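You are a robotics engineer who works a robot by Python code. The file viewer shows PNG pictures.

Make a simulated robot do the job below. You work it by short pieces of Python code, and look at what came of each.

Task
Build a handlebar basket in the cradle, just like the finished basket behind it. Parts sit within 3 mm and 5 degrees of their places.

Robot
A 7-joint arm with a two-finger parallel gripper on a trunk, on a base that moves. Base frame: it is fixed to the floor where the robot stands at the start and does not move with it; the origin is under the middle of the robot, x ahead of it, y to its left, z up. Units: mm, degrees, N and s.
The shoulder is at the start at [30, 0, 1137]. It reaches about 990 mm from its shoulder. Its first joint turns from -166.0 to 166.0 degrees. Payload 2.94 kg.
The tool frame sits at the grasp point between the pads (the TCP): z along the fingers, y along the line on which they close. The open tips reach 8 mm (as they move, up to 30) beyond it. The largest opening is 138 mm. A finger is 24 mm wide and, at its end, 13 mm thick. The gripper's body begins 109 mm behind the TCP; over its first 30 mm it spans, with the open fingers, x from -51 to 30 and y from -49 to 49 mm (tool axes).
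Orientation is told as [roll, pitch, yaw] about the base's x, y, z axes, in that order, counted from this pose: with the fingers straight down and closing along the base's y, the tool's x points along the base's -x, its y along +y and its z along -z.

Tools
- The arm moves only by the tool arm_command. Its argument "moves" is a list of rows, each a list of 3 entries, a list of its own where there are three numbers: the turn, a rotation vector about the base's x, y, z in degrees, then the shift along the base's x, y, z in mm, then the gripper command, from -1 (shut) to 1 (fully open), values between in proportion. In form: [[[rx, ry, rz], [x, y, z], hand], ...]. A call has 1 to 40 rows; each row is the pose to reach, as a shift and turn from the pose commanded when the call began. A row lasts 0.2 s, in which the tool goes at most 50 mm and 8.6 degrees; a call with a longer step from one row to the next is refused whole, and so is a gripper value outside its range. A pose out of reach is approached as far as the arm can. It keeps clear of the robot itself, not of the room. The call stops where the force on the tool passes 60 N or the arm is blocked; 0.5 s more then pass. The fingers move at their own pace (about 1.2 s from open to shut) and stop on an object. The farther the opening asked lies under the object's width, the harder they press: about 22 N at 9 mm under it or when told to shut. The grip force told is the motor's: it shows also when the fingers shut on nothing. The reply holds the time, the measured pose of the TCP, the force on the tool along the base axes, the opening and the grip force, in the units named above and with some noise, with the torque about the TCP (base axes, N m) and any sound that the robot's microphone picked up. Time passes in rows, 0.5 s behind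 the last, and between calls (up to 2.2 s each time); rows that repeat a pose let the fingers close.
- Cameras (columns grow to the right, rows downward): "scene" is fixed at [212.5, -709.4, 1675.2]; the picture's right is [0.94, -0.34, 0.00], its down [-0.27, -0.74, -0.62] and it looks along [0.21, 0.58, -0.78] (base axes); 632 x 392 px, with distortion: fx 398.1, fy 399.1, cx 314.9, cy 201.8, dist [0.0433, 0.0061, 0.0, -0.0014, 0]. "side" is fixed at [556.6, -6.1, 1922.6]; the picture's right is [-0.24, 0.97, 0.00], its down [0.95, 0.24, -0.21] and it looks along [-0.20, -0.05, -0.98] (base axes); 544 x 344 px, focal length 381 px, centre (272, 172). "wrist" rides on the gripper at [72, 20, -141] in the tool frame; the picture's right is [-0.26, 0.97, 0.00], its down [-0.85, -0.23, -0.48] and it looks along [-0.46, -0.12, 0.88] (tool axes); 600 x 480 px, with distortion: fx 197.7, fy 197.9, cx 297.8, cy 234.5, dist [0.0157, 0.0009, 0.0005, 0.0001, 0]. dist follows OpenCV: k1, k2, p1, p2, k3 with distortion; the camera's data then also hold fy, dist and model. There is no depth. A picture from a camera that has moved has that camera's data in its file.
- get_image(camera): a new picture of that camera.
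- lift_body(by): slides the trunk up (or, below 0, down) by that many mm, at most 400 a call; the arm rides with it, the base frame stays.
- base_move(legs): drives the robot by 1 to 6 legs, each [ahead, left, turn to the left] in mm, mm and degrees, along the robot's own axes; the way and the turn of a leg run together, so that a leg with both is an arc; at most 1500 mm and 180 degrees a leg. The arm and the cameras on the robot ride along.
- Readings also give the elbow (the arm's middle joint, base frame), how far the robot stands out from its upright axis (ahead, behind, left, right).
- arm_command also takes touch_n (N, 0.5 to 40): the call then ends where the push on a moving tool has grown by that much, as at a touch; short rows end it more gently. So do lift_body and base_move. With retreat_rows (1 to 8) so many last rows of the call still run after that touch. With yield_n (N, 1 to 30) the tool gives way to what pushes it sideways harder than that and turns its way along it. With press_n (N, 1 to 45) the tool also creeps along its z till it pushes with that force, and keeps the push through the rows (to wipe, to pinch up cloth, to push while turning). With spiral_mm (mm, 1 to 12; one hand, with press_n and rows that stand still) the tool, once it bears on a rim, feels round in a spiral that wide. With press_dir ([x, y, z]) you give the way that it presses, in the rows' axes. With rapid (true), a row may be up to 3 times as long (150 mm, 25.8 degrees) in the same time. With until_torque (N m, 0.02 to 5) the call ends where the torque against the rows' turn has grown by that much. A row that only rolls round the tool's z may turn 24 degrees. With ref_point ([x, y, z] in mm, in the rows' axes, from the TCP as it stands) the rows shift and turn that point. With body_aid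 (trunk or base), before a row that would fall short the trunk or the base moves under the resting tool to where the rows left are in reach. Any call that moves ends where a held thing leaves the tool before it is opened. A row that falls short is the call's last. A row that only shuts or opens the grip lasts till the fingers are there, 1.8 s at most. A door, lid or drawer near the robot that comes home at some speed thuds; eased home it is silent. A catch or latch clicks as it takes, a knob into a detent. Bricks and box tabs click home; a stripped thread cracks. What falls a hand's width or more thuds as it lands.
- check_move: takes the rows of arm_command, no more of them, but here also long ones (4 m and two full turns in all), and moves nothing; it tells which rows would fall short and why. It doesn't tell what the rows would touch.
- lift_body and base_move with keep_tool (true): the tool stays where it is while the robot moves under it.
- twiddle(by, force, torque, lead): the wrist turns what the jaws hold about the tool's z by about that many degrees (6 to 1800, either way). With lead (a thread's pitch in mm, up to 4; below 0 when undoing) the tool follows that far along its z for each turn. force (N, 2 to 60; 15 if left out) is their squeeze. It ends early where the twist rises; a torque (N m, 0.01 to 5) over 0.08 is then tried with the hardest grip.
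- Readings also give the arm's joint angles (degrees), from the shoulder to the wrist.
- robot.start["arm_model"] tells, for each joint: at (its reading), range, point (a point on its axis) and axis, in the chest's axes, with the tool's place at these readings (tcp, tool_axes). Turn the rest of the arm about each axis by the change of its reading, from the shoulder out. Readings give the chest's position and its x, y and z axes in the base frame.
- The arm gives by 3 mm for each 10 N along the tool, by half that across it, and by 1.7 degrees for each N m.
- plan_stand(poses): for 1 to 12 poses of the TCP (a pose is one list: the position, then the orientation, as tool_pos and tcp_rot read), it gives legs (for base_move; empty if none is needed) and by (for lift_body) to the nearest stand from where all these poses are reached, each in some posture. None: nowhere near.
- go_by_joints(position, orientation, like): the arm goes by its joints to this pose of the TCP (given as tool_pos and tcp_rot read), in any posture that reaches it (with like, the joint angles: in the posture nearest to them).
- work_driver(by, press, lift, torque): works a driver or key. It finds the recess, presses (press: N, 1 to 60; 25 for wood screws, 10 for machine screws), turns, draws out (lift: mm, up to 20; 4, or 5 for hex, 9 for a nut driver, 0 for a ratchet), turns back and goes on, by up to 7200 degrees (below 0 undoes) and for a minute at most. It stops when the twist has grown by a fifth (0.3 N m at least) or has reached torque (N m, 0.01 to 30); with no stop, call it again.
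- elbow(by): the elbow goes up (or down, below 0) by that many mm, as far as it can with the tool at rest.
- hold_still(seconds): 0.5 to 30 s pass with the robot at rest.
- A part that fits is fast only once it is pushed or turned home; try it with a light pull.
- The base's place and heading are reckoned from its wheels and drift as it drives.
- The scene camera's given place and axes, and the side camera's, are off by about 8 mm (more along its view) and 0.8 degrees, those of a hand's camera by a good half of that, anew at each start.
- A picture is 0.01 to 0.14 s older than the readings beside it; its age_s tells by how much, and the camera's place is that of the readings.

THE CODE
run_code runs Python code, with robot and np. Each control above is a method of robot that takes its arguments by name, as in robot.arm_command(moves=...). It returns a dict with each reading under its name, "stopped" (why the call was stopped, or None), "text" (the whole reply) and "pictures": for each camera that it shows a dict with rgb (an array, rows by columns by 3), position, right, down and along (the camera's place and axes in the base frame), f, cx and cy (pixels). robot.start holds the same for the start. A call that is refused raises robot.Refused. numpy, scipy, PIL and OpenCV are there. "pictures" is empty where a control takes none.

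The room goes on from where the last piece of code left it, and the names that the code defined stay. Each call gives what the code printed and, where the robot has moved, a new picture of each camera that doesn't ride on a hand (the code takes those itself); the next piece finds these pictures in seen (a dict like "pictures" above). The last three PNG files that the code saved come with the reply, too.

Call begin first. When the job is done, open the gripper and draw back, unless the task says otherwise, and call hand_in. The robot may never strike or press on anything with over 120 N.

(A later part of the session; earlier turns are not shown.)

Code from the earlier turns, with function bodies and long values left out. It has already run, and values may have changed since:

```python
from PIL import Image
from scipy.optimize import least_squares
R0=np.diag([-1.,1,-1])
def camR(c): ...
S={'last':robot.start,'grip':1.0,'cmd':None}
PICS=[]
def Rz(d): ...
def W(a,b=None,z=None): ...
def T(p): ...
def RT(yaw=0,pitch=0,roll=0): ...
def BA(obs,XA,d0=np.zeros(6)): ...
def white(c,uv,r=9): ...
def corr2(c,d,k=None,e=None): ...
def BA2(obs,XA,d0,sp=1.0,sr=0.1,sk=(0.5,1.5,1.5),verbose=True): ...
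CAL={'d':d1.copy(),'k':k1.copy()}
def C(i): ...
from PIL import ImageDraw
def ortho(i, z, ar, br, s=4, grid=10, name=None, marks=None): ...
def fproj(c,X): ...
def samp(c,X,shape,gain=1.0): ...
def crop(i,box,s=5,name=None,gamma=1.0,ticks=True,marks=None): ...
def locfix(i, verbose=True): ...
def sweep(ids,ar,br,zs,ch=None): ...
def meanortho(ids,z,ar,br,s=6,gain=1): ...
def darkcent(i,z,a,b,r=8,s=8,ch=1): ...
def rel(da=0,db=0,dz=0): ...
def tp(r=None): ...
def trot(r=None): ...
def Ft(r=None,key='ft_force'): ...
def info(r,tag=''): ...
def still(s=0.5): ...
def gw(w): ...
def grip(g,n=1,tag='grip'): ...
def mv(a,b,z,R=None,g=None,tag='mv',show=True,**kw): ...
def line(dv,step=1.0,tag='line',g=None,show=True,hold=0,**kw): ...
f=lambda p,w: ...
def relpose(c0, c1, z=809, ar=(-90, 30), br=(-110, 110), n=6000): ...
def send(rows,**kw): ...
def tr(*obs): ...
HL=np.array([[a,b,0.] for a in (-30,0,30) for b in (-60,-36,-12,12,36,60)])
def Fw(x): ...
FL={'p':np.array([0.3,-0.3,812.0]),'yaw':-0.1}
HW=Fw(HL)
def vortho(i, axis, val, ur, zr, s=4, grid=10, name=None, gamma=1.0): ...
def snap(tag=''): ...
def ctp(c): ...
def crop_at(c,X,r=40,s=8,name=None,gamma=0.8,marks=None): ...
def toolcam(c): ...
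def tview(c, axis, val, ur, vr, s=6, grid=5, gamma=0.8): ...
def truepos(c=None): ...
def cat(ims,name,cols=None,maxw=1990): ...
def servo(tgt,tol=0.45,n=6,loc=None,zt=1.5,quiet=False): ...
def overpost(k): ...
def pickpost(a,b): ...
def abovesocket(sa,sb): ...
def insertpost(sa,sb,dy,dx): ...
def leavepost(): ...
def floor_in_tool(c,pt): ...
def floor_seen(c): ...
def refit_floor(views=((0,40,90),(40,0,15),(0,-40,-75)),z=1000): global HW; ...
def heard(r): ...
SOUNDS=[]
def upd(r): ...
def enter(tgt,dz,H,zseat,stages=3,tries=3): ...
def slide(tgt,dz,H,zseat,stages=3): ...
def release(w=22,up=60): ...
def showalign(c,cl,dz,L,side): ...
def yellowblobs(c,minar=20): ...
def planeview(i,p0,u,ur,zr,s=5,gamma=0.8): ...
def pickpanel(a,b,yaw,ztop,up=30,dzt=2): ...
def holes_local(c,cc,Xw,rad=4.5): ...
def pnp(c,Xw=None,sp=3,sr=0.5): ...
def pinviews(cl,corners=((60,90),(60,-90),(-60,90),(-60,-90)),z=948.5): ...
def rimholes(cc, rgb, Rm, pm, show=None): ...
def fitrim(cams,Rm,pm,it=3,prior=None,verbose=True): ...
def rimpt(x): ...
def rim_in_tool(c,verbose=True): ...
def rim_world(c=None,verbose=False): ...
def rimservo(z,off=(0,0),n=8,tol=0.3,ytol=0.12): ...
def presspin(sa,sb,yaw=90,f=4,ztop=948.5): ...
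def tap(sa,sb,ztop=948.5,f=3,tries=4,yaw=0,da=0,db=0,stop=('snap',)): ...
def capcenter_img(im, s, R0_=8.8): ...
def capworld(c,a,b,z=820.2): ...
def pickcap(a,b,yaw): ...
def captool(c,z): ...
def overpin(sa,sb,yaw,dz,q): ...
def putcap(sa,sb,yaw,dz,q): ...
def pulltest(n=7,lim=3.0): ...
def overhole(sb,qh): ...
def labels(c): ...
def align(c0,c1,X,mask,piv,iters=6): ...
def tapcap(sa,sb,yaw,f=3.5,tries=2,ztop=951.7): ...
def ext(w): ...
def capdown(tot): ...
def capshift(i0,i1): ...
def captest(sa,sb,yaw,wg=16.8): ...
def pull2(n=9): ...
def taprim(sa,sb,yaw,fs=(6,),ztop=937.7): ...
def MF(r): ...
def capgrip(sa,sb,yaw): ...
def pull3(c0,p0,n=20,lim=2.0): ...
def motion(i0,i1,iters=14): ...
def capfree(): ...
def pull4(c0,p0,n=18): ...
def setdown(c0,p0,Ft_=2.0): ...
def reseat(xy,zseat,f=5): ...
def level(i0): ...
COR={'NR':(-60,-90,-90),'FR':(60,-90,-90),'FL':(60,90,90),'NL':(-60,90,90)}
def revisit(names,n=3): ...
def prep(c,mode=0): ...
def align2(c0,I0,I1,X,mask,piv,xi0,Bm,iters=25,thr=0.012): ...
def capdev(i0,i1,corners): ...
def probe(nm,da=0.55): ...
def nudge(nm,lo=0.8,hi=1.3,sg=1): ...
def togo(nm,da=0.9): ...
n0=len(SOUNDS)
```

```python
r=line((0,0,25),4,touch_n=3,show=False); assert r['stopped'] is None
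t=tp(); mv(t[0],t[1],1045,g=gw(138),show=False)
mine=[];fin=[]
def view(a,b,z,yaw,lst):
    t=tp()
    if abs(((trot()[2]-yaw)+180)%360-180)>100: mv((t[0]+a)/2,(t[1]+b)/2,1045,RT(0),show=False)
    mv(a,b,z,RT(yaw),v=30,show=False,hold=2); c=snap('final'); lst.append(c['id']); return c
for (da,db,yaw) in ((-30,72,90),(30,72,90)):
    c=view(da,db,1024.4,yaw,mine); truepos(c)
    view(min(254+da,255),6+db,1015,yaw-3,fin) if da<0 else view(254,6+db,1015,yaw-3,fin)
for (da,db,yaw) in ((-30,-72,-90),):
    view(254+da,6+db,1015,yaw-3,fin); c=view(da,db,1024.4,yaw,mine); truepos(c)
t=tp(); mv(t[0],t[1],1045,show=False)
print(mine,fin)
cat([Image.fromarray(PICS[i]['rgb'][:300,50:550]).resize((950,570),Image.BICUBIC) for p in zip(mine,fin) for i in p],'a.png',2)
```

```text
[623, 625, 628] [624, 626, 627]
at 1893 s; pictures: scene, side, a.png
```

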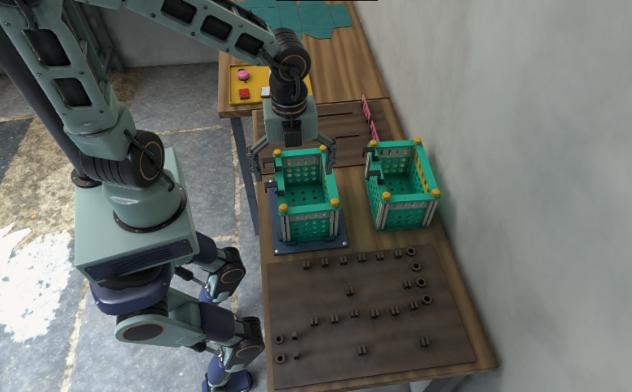

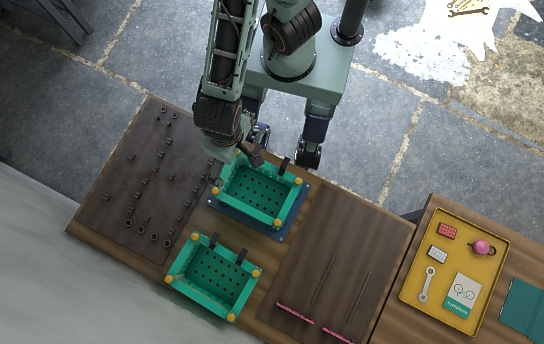

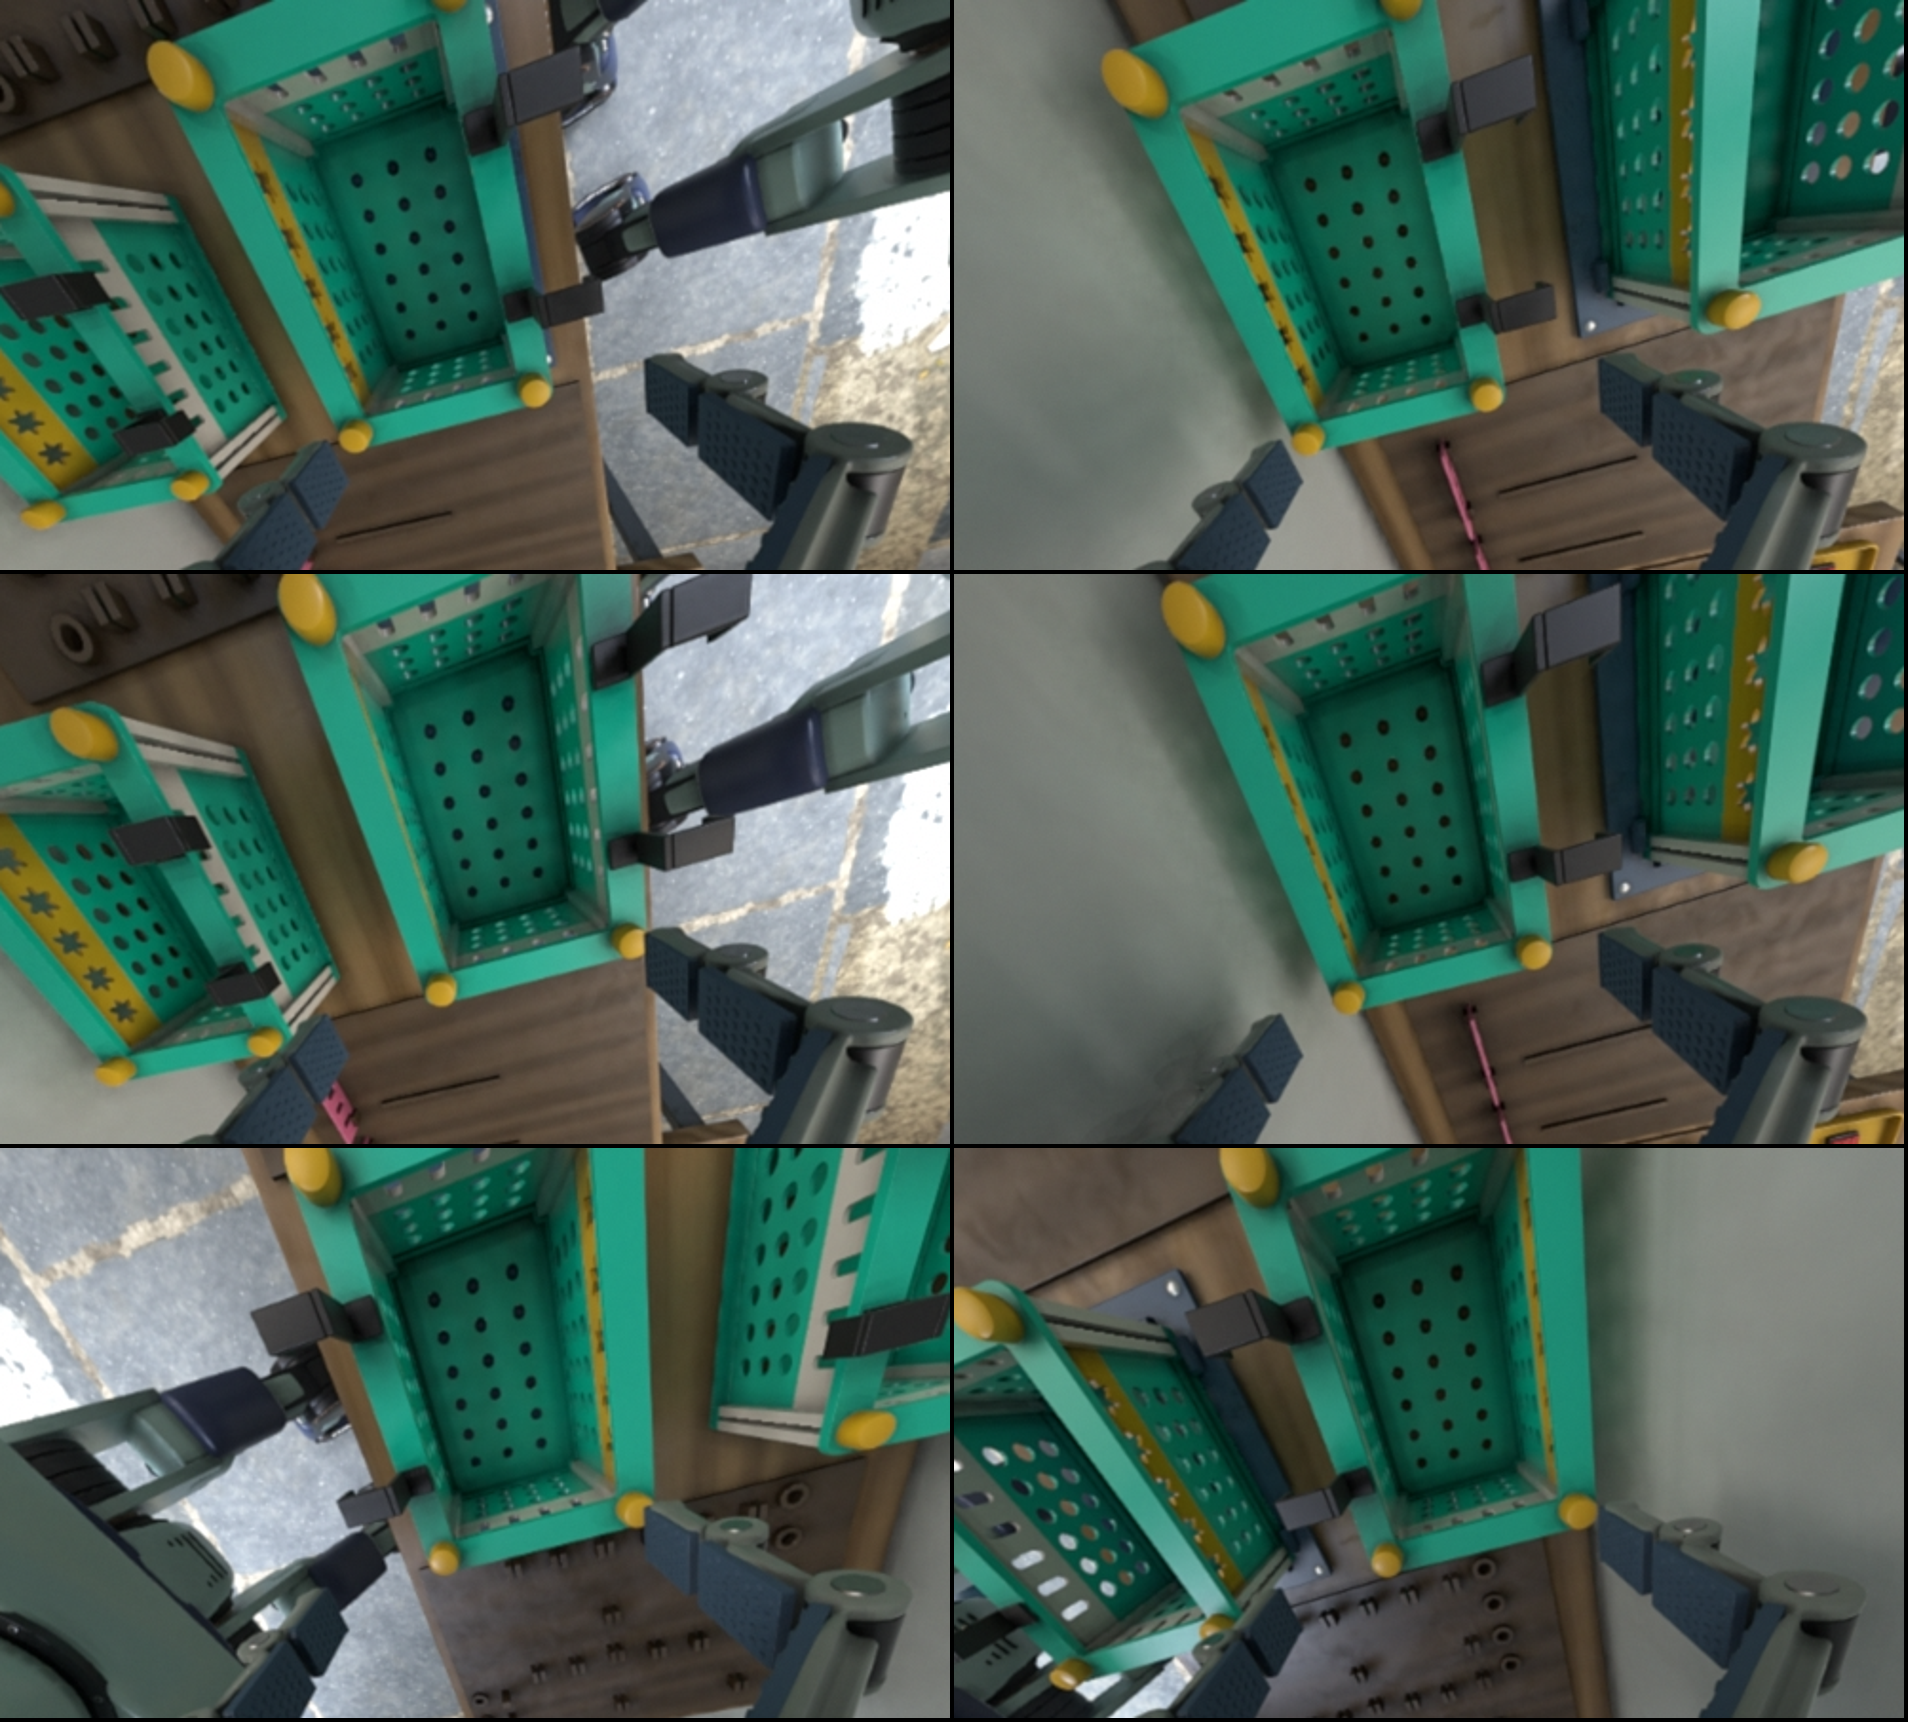

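```python
def finpose(ids):
    x=np.array([254.,6,802.6,-3.0])
    def Xw(x): return W((HL@Rz(x[3]).T)+[x[0],x[1],x[2]])
    best=None
    for dx in (0,3,-3):
        x0=x+[dx,0,0,0]; obs=[(i,holes_local(PICS[i],C(i),Xw(x0))) for i in ids]; n=sum(len(o) for _,o in obs)
        if best is None or n>best[0]: best=(n,obs,x0)
    n,obs,x0=best
    res=lambda x:np.concatenate([(fproj(C(i),Xw(x)[[j for j,_ in o]])-np.array([u for _,u in o])).ravel() for i,o in obs if o])
    s=least_squares(res,x0,loss='soft_l1',f_scale=0.3); print(n,s.x,np.sqrt((s.fun**2).mean())); return s.x,Xw(s.x)
print(HL[:2],Fw(HL[:2]),HW[:2])
xf,XF=finpose([624,626,627,398,399,400,401,402])
def asmine(i):
    c=PICS[i]; e,n,rms=pnp(c,Xw=XF,sr=0.15); cc=dict(corr2(c,CAL['d'],CAL['k'],e)); Rm=Rz(FL['yaw']-xf[3]); o=W(xf[0],xf[1],xf[2])
    cc['position']=Fw([0,0,0])+Rm@(cc['position']-o); cc['right'],cc['down'],cc['along']=(Rm@camR(cc)).T; return cc
def plane(cc,axis,val,ur,vr,s=4,gamma=0.7):
    uu=np.arange(ur[0],ur[1],1/s); vv=np.arange(vr[1],vr[0],-1/s); V,U=np.meshgrid(vv,uu,indexing='ij'); K=np.full(U.size,float(val))
    X={'z':np.c_[V.ravel(),-U.ravel(),K],'a':np.c_[K,-U.ravel(),V.ravel()],'b':np.c_[U.ravel(),K,V.ravel()]}[axis]
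    o=samp(cc,Fw(X-[0,0,812]),U.shape); im=Image.fromarray((255*(o/255.)**gamma).astype(np.uint8)); dr=ImageDraw.Draw(im)
    for v in np.arange(np.ceil(vr[0]/10)*10,vr[1],10):
        dr.text((2,(vr[1]-v)*s-5),'%d'%v,fill=(255,255,0))
        for u in np.arange(np.ceil(ur[0]/10)*10,ur[1],10): x,y=(u-ur[0])*s,(vr[1]-v)*s; dr.ellipse([x-1,y-1,x+1,y+1],fill=(255,0,0))
    return im
ims=[]
for m,f_ in ((623,624),(628,627)):
    for z,vr in ((975.4,(-105,-55)),(951.7,(-75,-45))):
        ims+= [plane(C(m),'z',z,(-110,110),vr),plane(asmine(f_),'z',z,(-110,110),vr)]
cat(ims,'a.png',2)
```

```text
[[-30. -60.   0.]
 [-30. -36.   0.]] [[ 358.28 -135.32  812.  ]
 [ 363.44 -111.88  812.  ]] [[ 358.28 -135.32  812.  ]
 [ 363.44 -111.88  812.  ]]
129 [252.2    6.39 801.7   -2.94] 0.2451565992851679
at 1893 s; pictures: a.png
```

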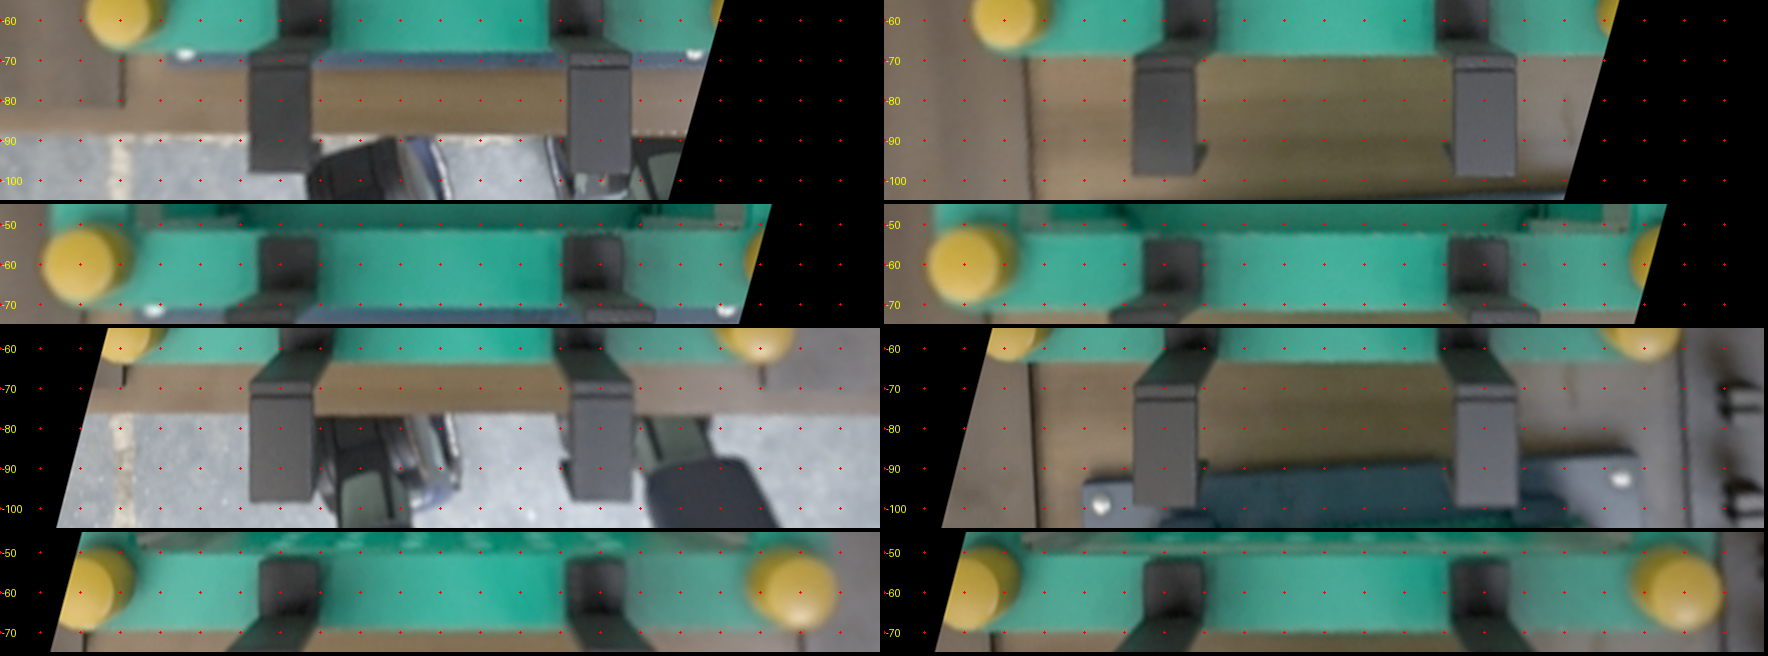

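```python
mine2=[];fin2=[]
view(0,-120,1030,90,mine2)      # camera far to the right: left wall's inside, right wall's outside
view(240,-114,1030,87,fin2)
view(240,126,1030,-93,fin2); view(0,120,1030,-90,mine2)
view(-70,0,1035,0,mine2); view(182,6,1025,-3,fin2)
t=tp(); mv(t[0],t[1],1045,show=False)
for i in mine2: print(truepos(PICS[i]))
def fc(i):
    c=PICS[i]; e,n,rms=pnp(c,Xw=XF,sr=0.15); print(i,n); return asmine(i)
ims=[plane(C(mine2[0]),'b',88.5,(-75,75),(810,960)),plane(fc(fin2[0]),'b',88.5,(-75,75),(810,960)),
     plane(C(mine2[1]),'b',-88.5,(-75,75),(810,960)),plane(fc(fin2[1]),'b',-88.5,(-75,75),(810,960))]
cat(ims,'a.png',2)
ims=[plane(C(mine2[2]),'a',58.5,(-105,105),(810,960)),plane(fc(fin2[2]),'a',58.5,(-105,105),(810,960)),
     plane(C(mine2[2]),'a',-61.5,(-105,105),(810,960)),plane(fc(fin2[2]),'a',-61.5,(-105,105),(810,960))]
cat(ims,'b.png',2)
```

```text
(array([   0.56, -120.15, 1031.17]), 12, np.float64(0.05))
(array([   1.75,  120.28, 1030.09]), 12, np.float64(0.05))
(array([ -70.38,    0.8 , 1036.48]), 6, np.float64(0.05))
630 12
631 12
634 7
634 7
at 1919 s; pictures: scene, side, a.png, b.png
```

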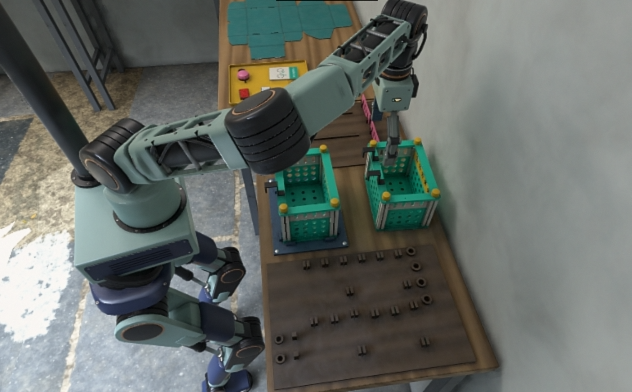

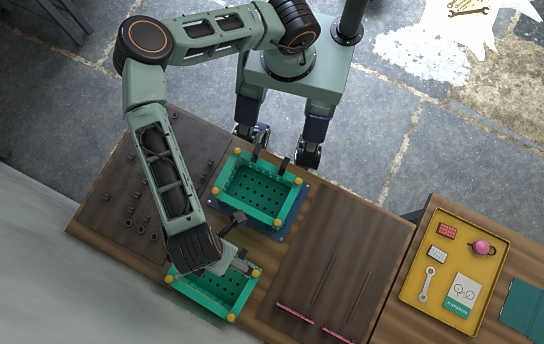

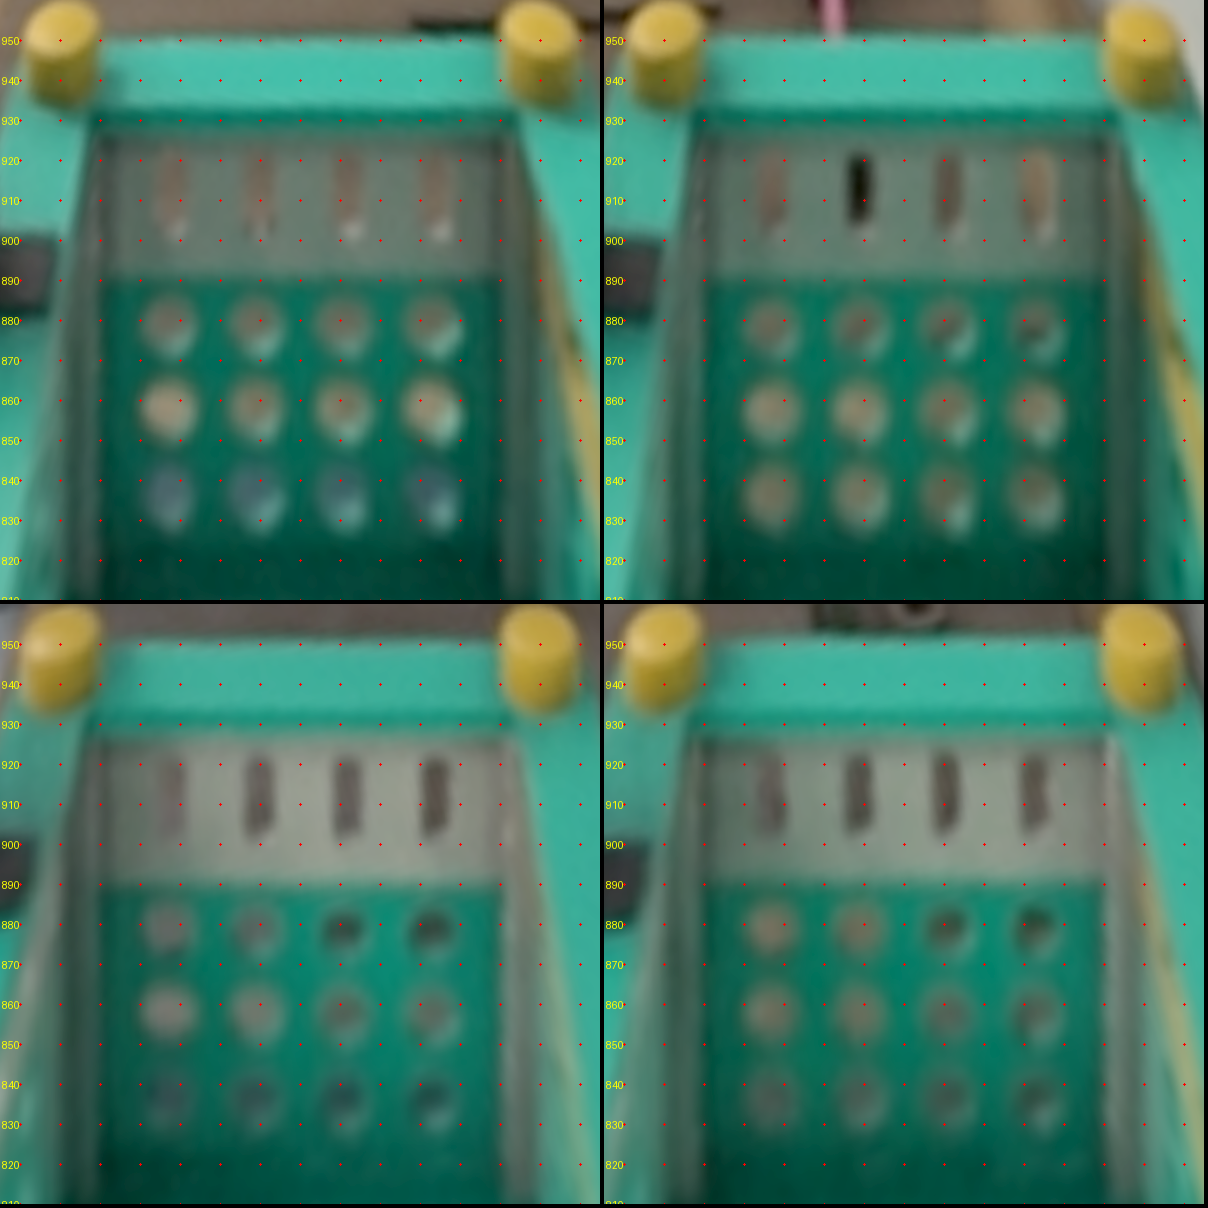

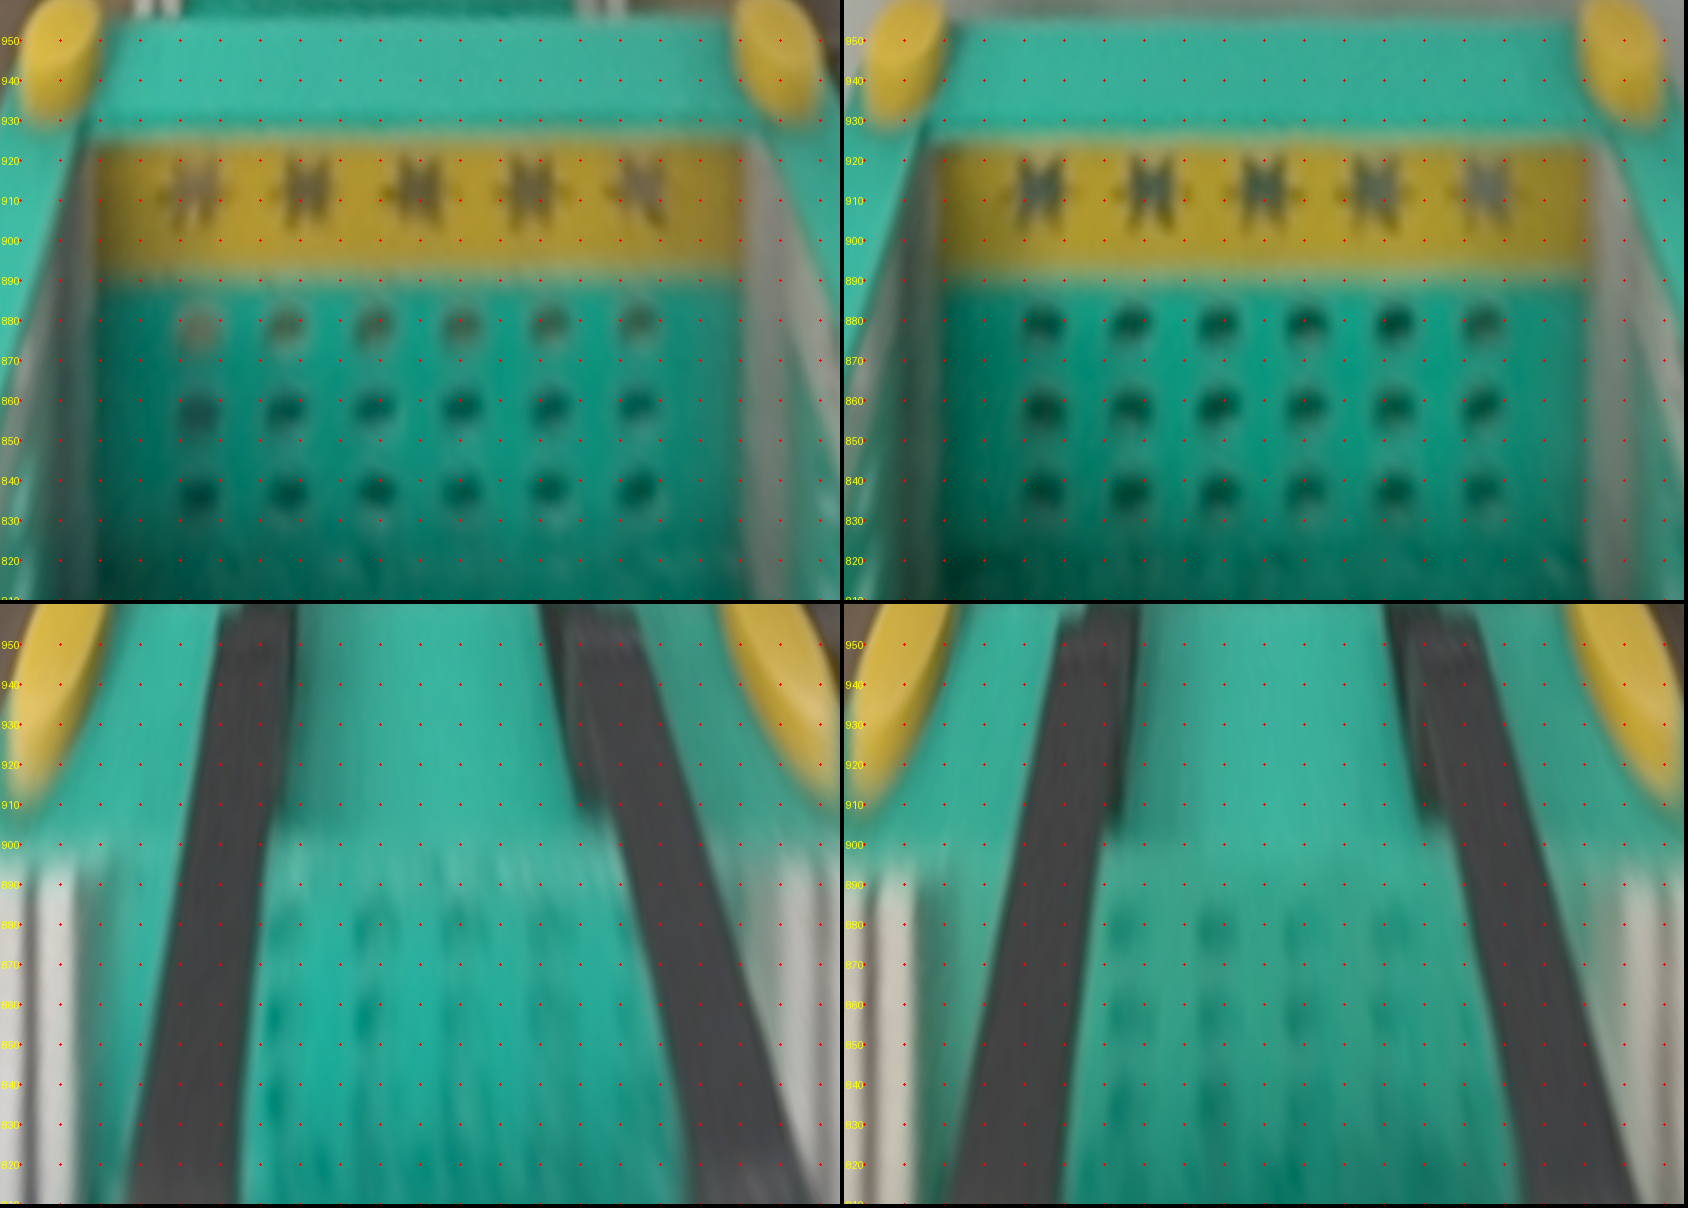

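```python
print(S['last']['text'])
ims=[plane(C(624),'a',-58.5,(-105,105),(810,960)),plane(asmine(625) if False else (lambda cc:cc)(dict(C(625),**{k:v for k,v in zip(('position','right','down','along'),[Fw([0,0,0])+Rz(FL['yaw']-xf[3])@(C(625)['position']-W(xf[0],xf[1],xf[2]))]+list((Rz(FL['yaw']-xf[3])@camR(C(625))).T))})),'a',-61.5,(-105,105),(810,960))]
cat(ims,'a.png',2)
t=tp(); mv(t[0],t[1],1120,g=1.0,v=30); r=upd(robot.elbow(by=150)); S['cmd']=None
r=mv(20,-250,1160,RT(0),g=1.0,v=30,hold=2); print(r['text'])
print(SOUNDS[-3:])
```

```text
t: 1918.5
tool_pos: [579.9, -121.5, 1046.5]
tcp_rot: [-0.1, -0.2, -15.5]
ft_force: [-0.1, 0.1, 0.4]
wrist_torque: [0.0, 0.03, 0.0]
width: 138.0
gripper_force: 0.0
joint angles: [-130.9, -60.8, -93.9, 87.9, -60.9, 87.5, 52.5]
elbow: [282.1, -304.5, 1314.1]
joints allow a turn about the tool's z of: [140.0, -230.0]
trunk travel left (down, up): [-362.0, 92.0]
robot x, y, heading: [21.5, -91.0, 0.1]
stands out: [614.0, 283.0, 283.0, 292.0]
chest position: [18.9, -90.8, 1141.7]
chest axes: [[1.0, -0.0023, -0.0002], [0.0023, 1.0, 0.0], [0.0002, 0.0, 1.0]]
mv T [ 183.5    2.4 1119.2] rot [-0.1 -0.2 -3. ] F [-0.   0.2  0.4] M [ 0.01  0.02 -0.02] w 138.0 g 0.0 stop None 
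mv T [  20.3 -248.2 1160.3] rot [ 0.1  0.1 -0.2] F [-0.2  0.1  0. ] M [-0.02 -0.01 -0.03] w 138.0 g 0.0 stop None 
t: 1924.9
tool_pos: [365.8, -330.5, 1160.3]
tcp_rot: [0.1, 0.1, -12.7]
ft_force: [0.7, 0.7, -0.5]
mean force: [-0.18, 0.14, 0.03]
wrist_torque: [-0.02, -0.01, -0.03]
width: 138.0
gripper_force: 0.0
joint angles: [-88.6, -5.3, -122.1, 103.5, -4.7, 73.9, -19.7]
elbow: [75.5, -144.6, 1501.0]
joints allow a turn about the tool's z of: [190.0, -200.0]
trunk travel left (down, up): [-362.0, 92.0]
robot x, y, heading: [21.5, -91.0, 0.1]
stands out: [401.0, 283.0, 283.0, 331.0]
chest position: [17.8, -91.6, 1140.1]
chest axes: [[1.0, -0.0023, 0.0], [0.0023, 1.0, 0.0], [0.0, 0.0, 1.0]]
[(1715.6, ['heard: snap'], array([-62.,  90., 970.])), (1718.1, ['heard: snap'], array([-62.,  90., 970.])), (1734.5, ['heard: pop, snap'], array([-33., -92., 963.]))]
at 1925 s; pictures: scene, side, a.png
```

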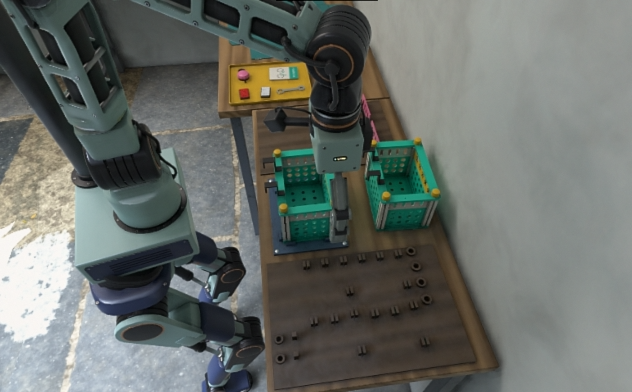

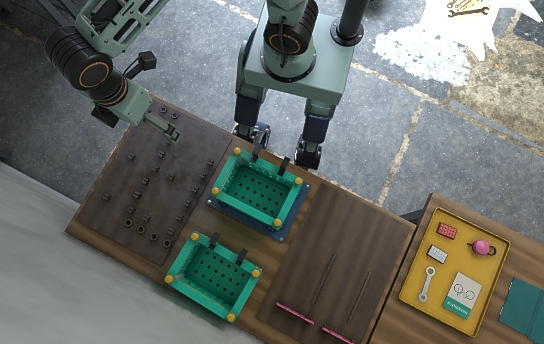

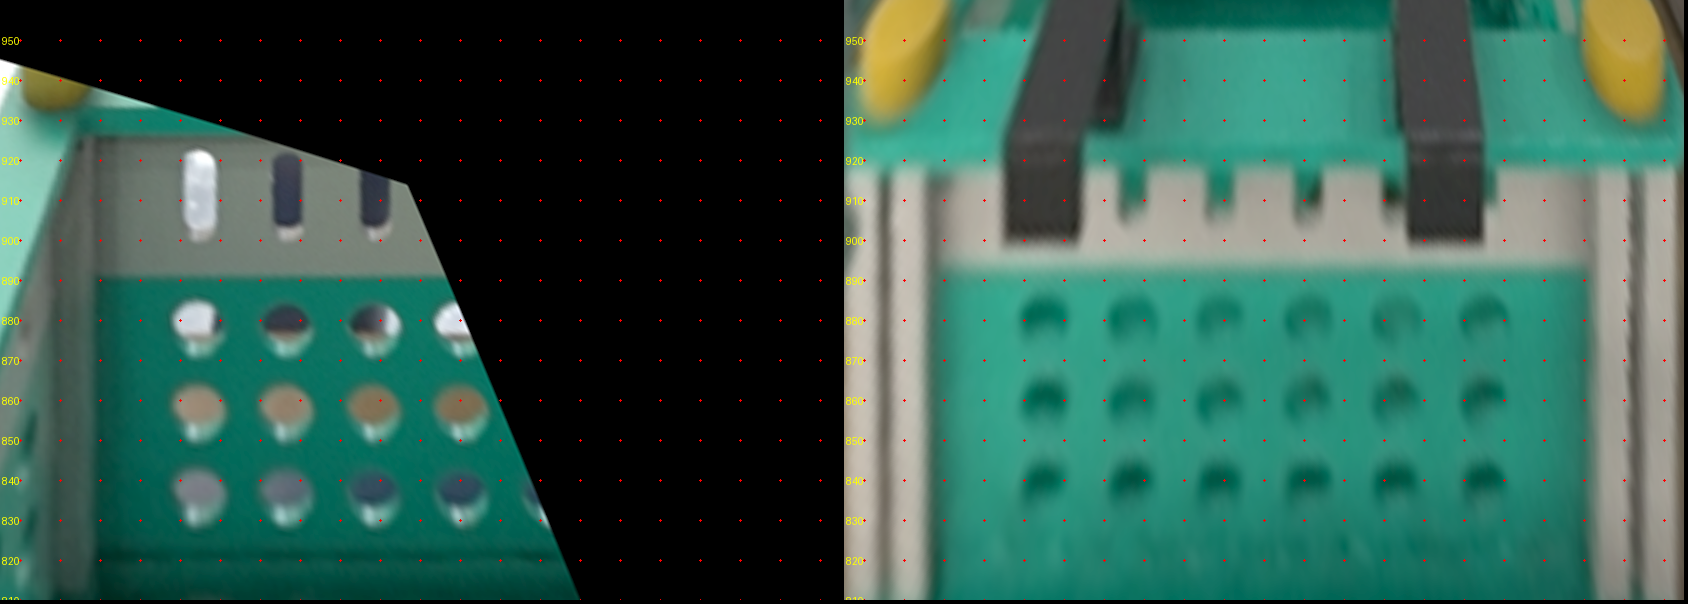

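Request:
hand_in()

```text
Handed in.
```

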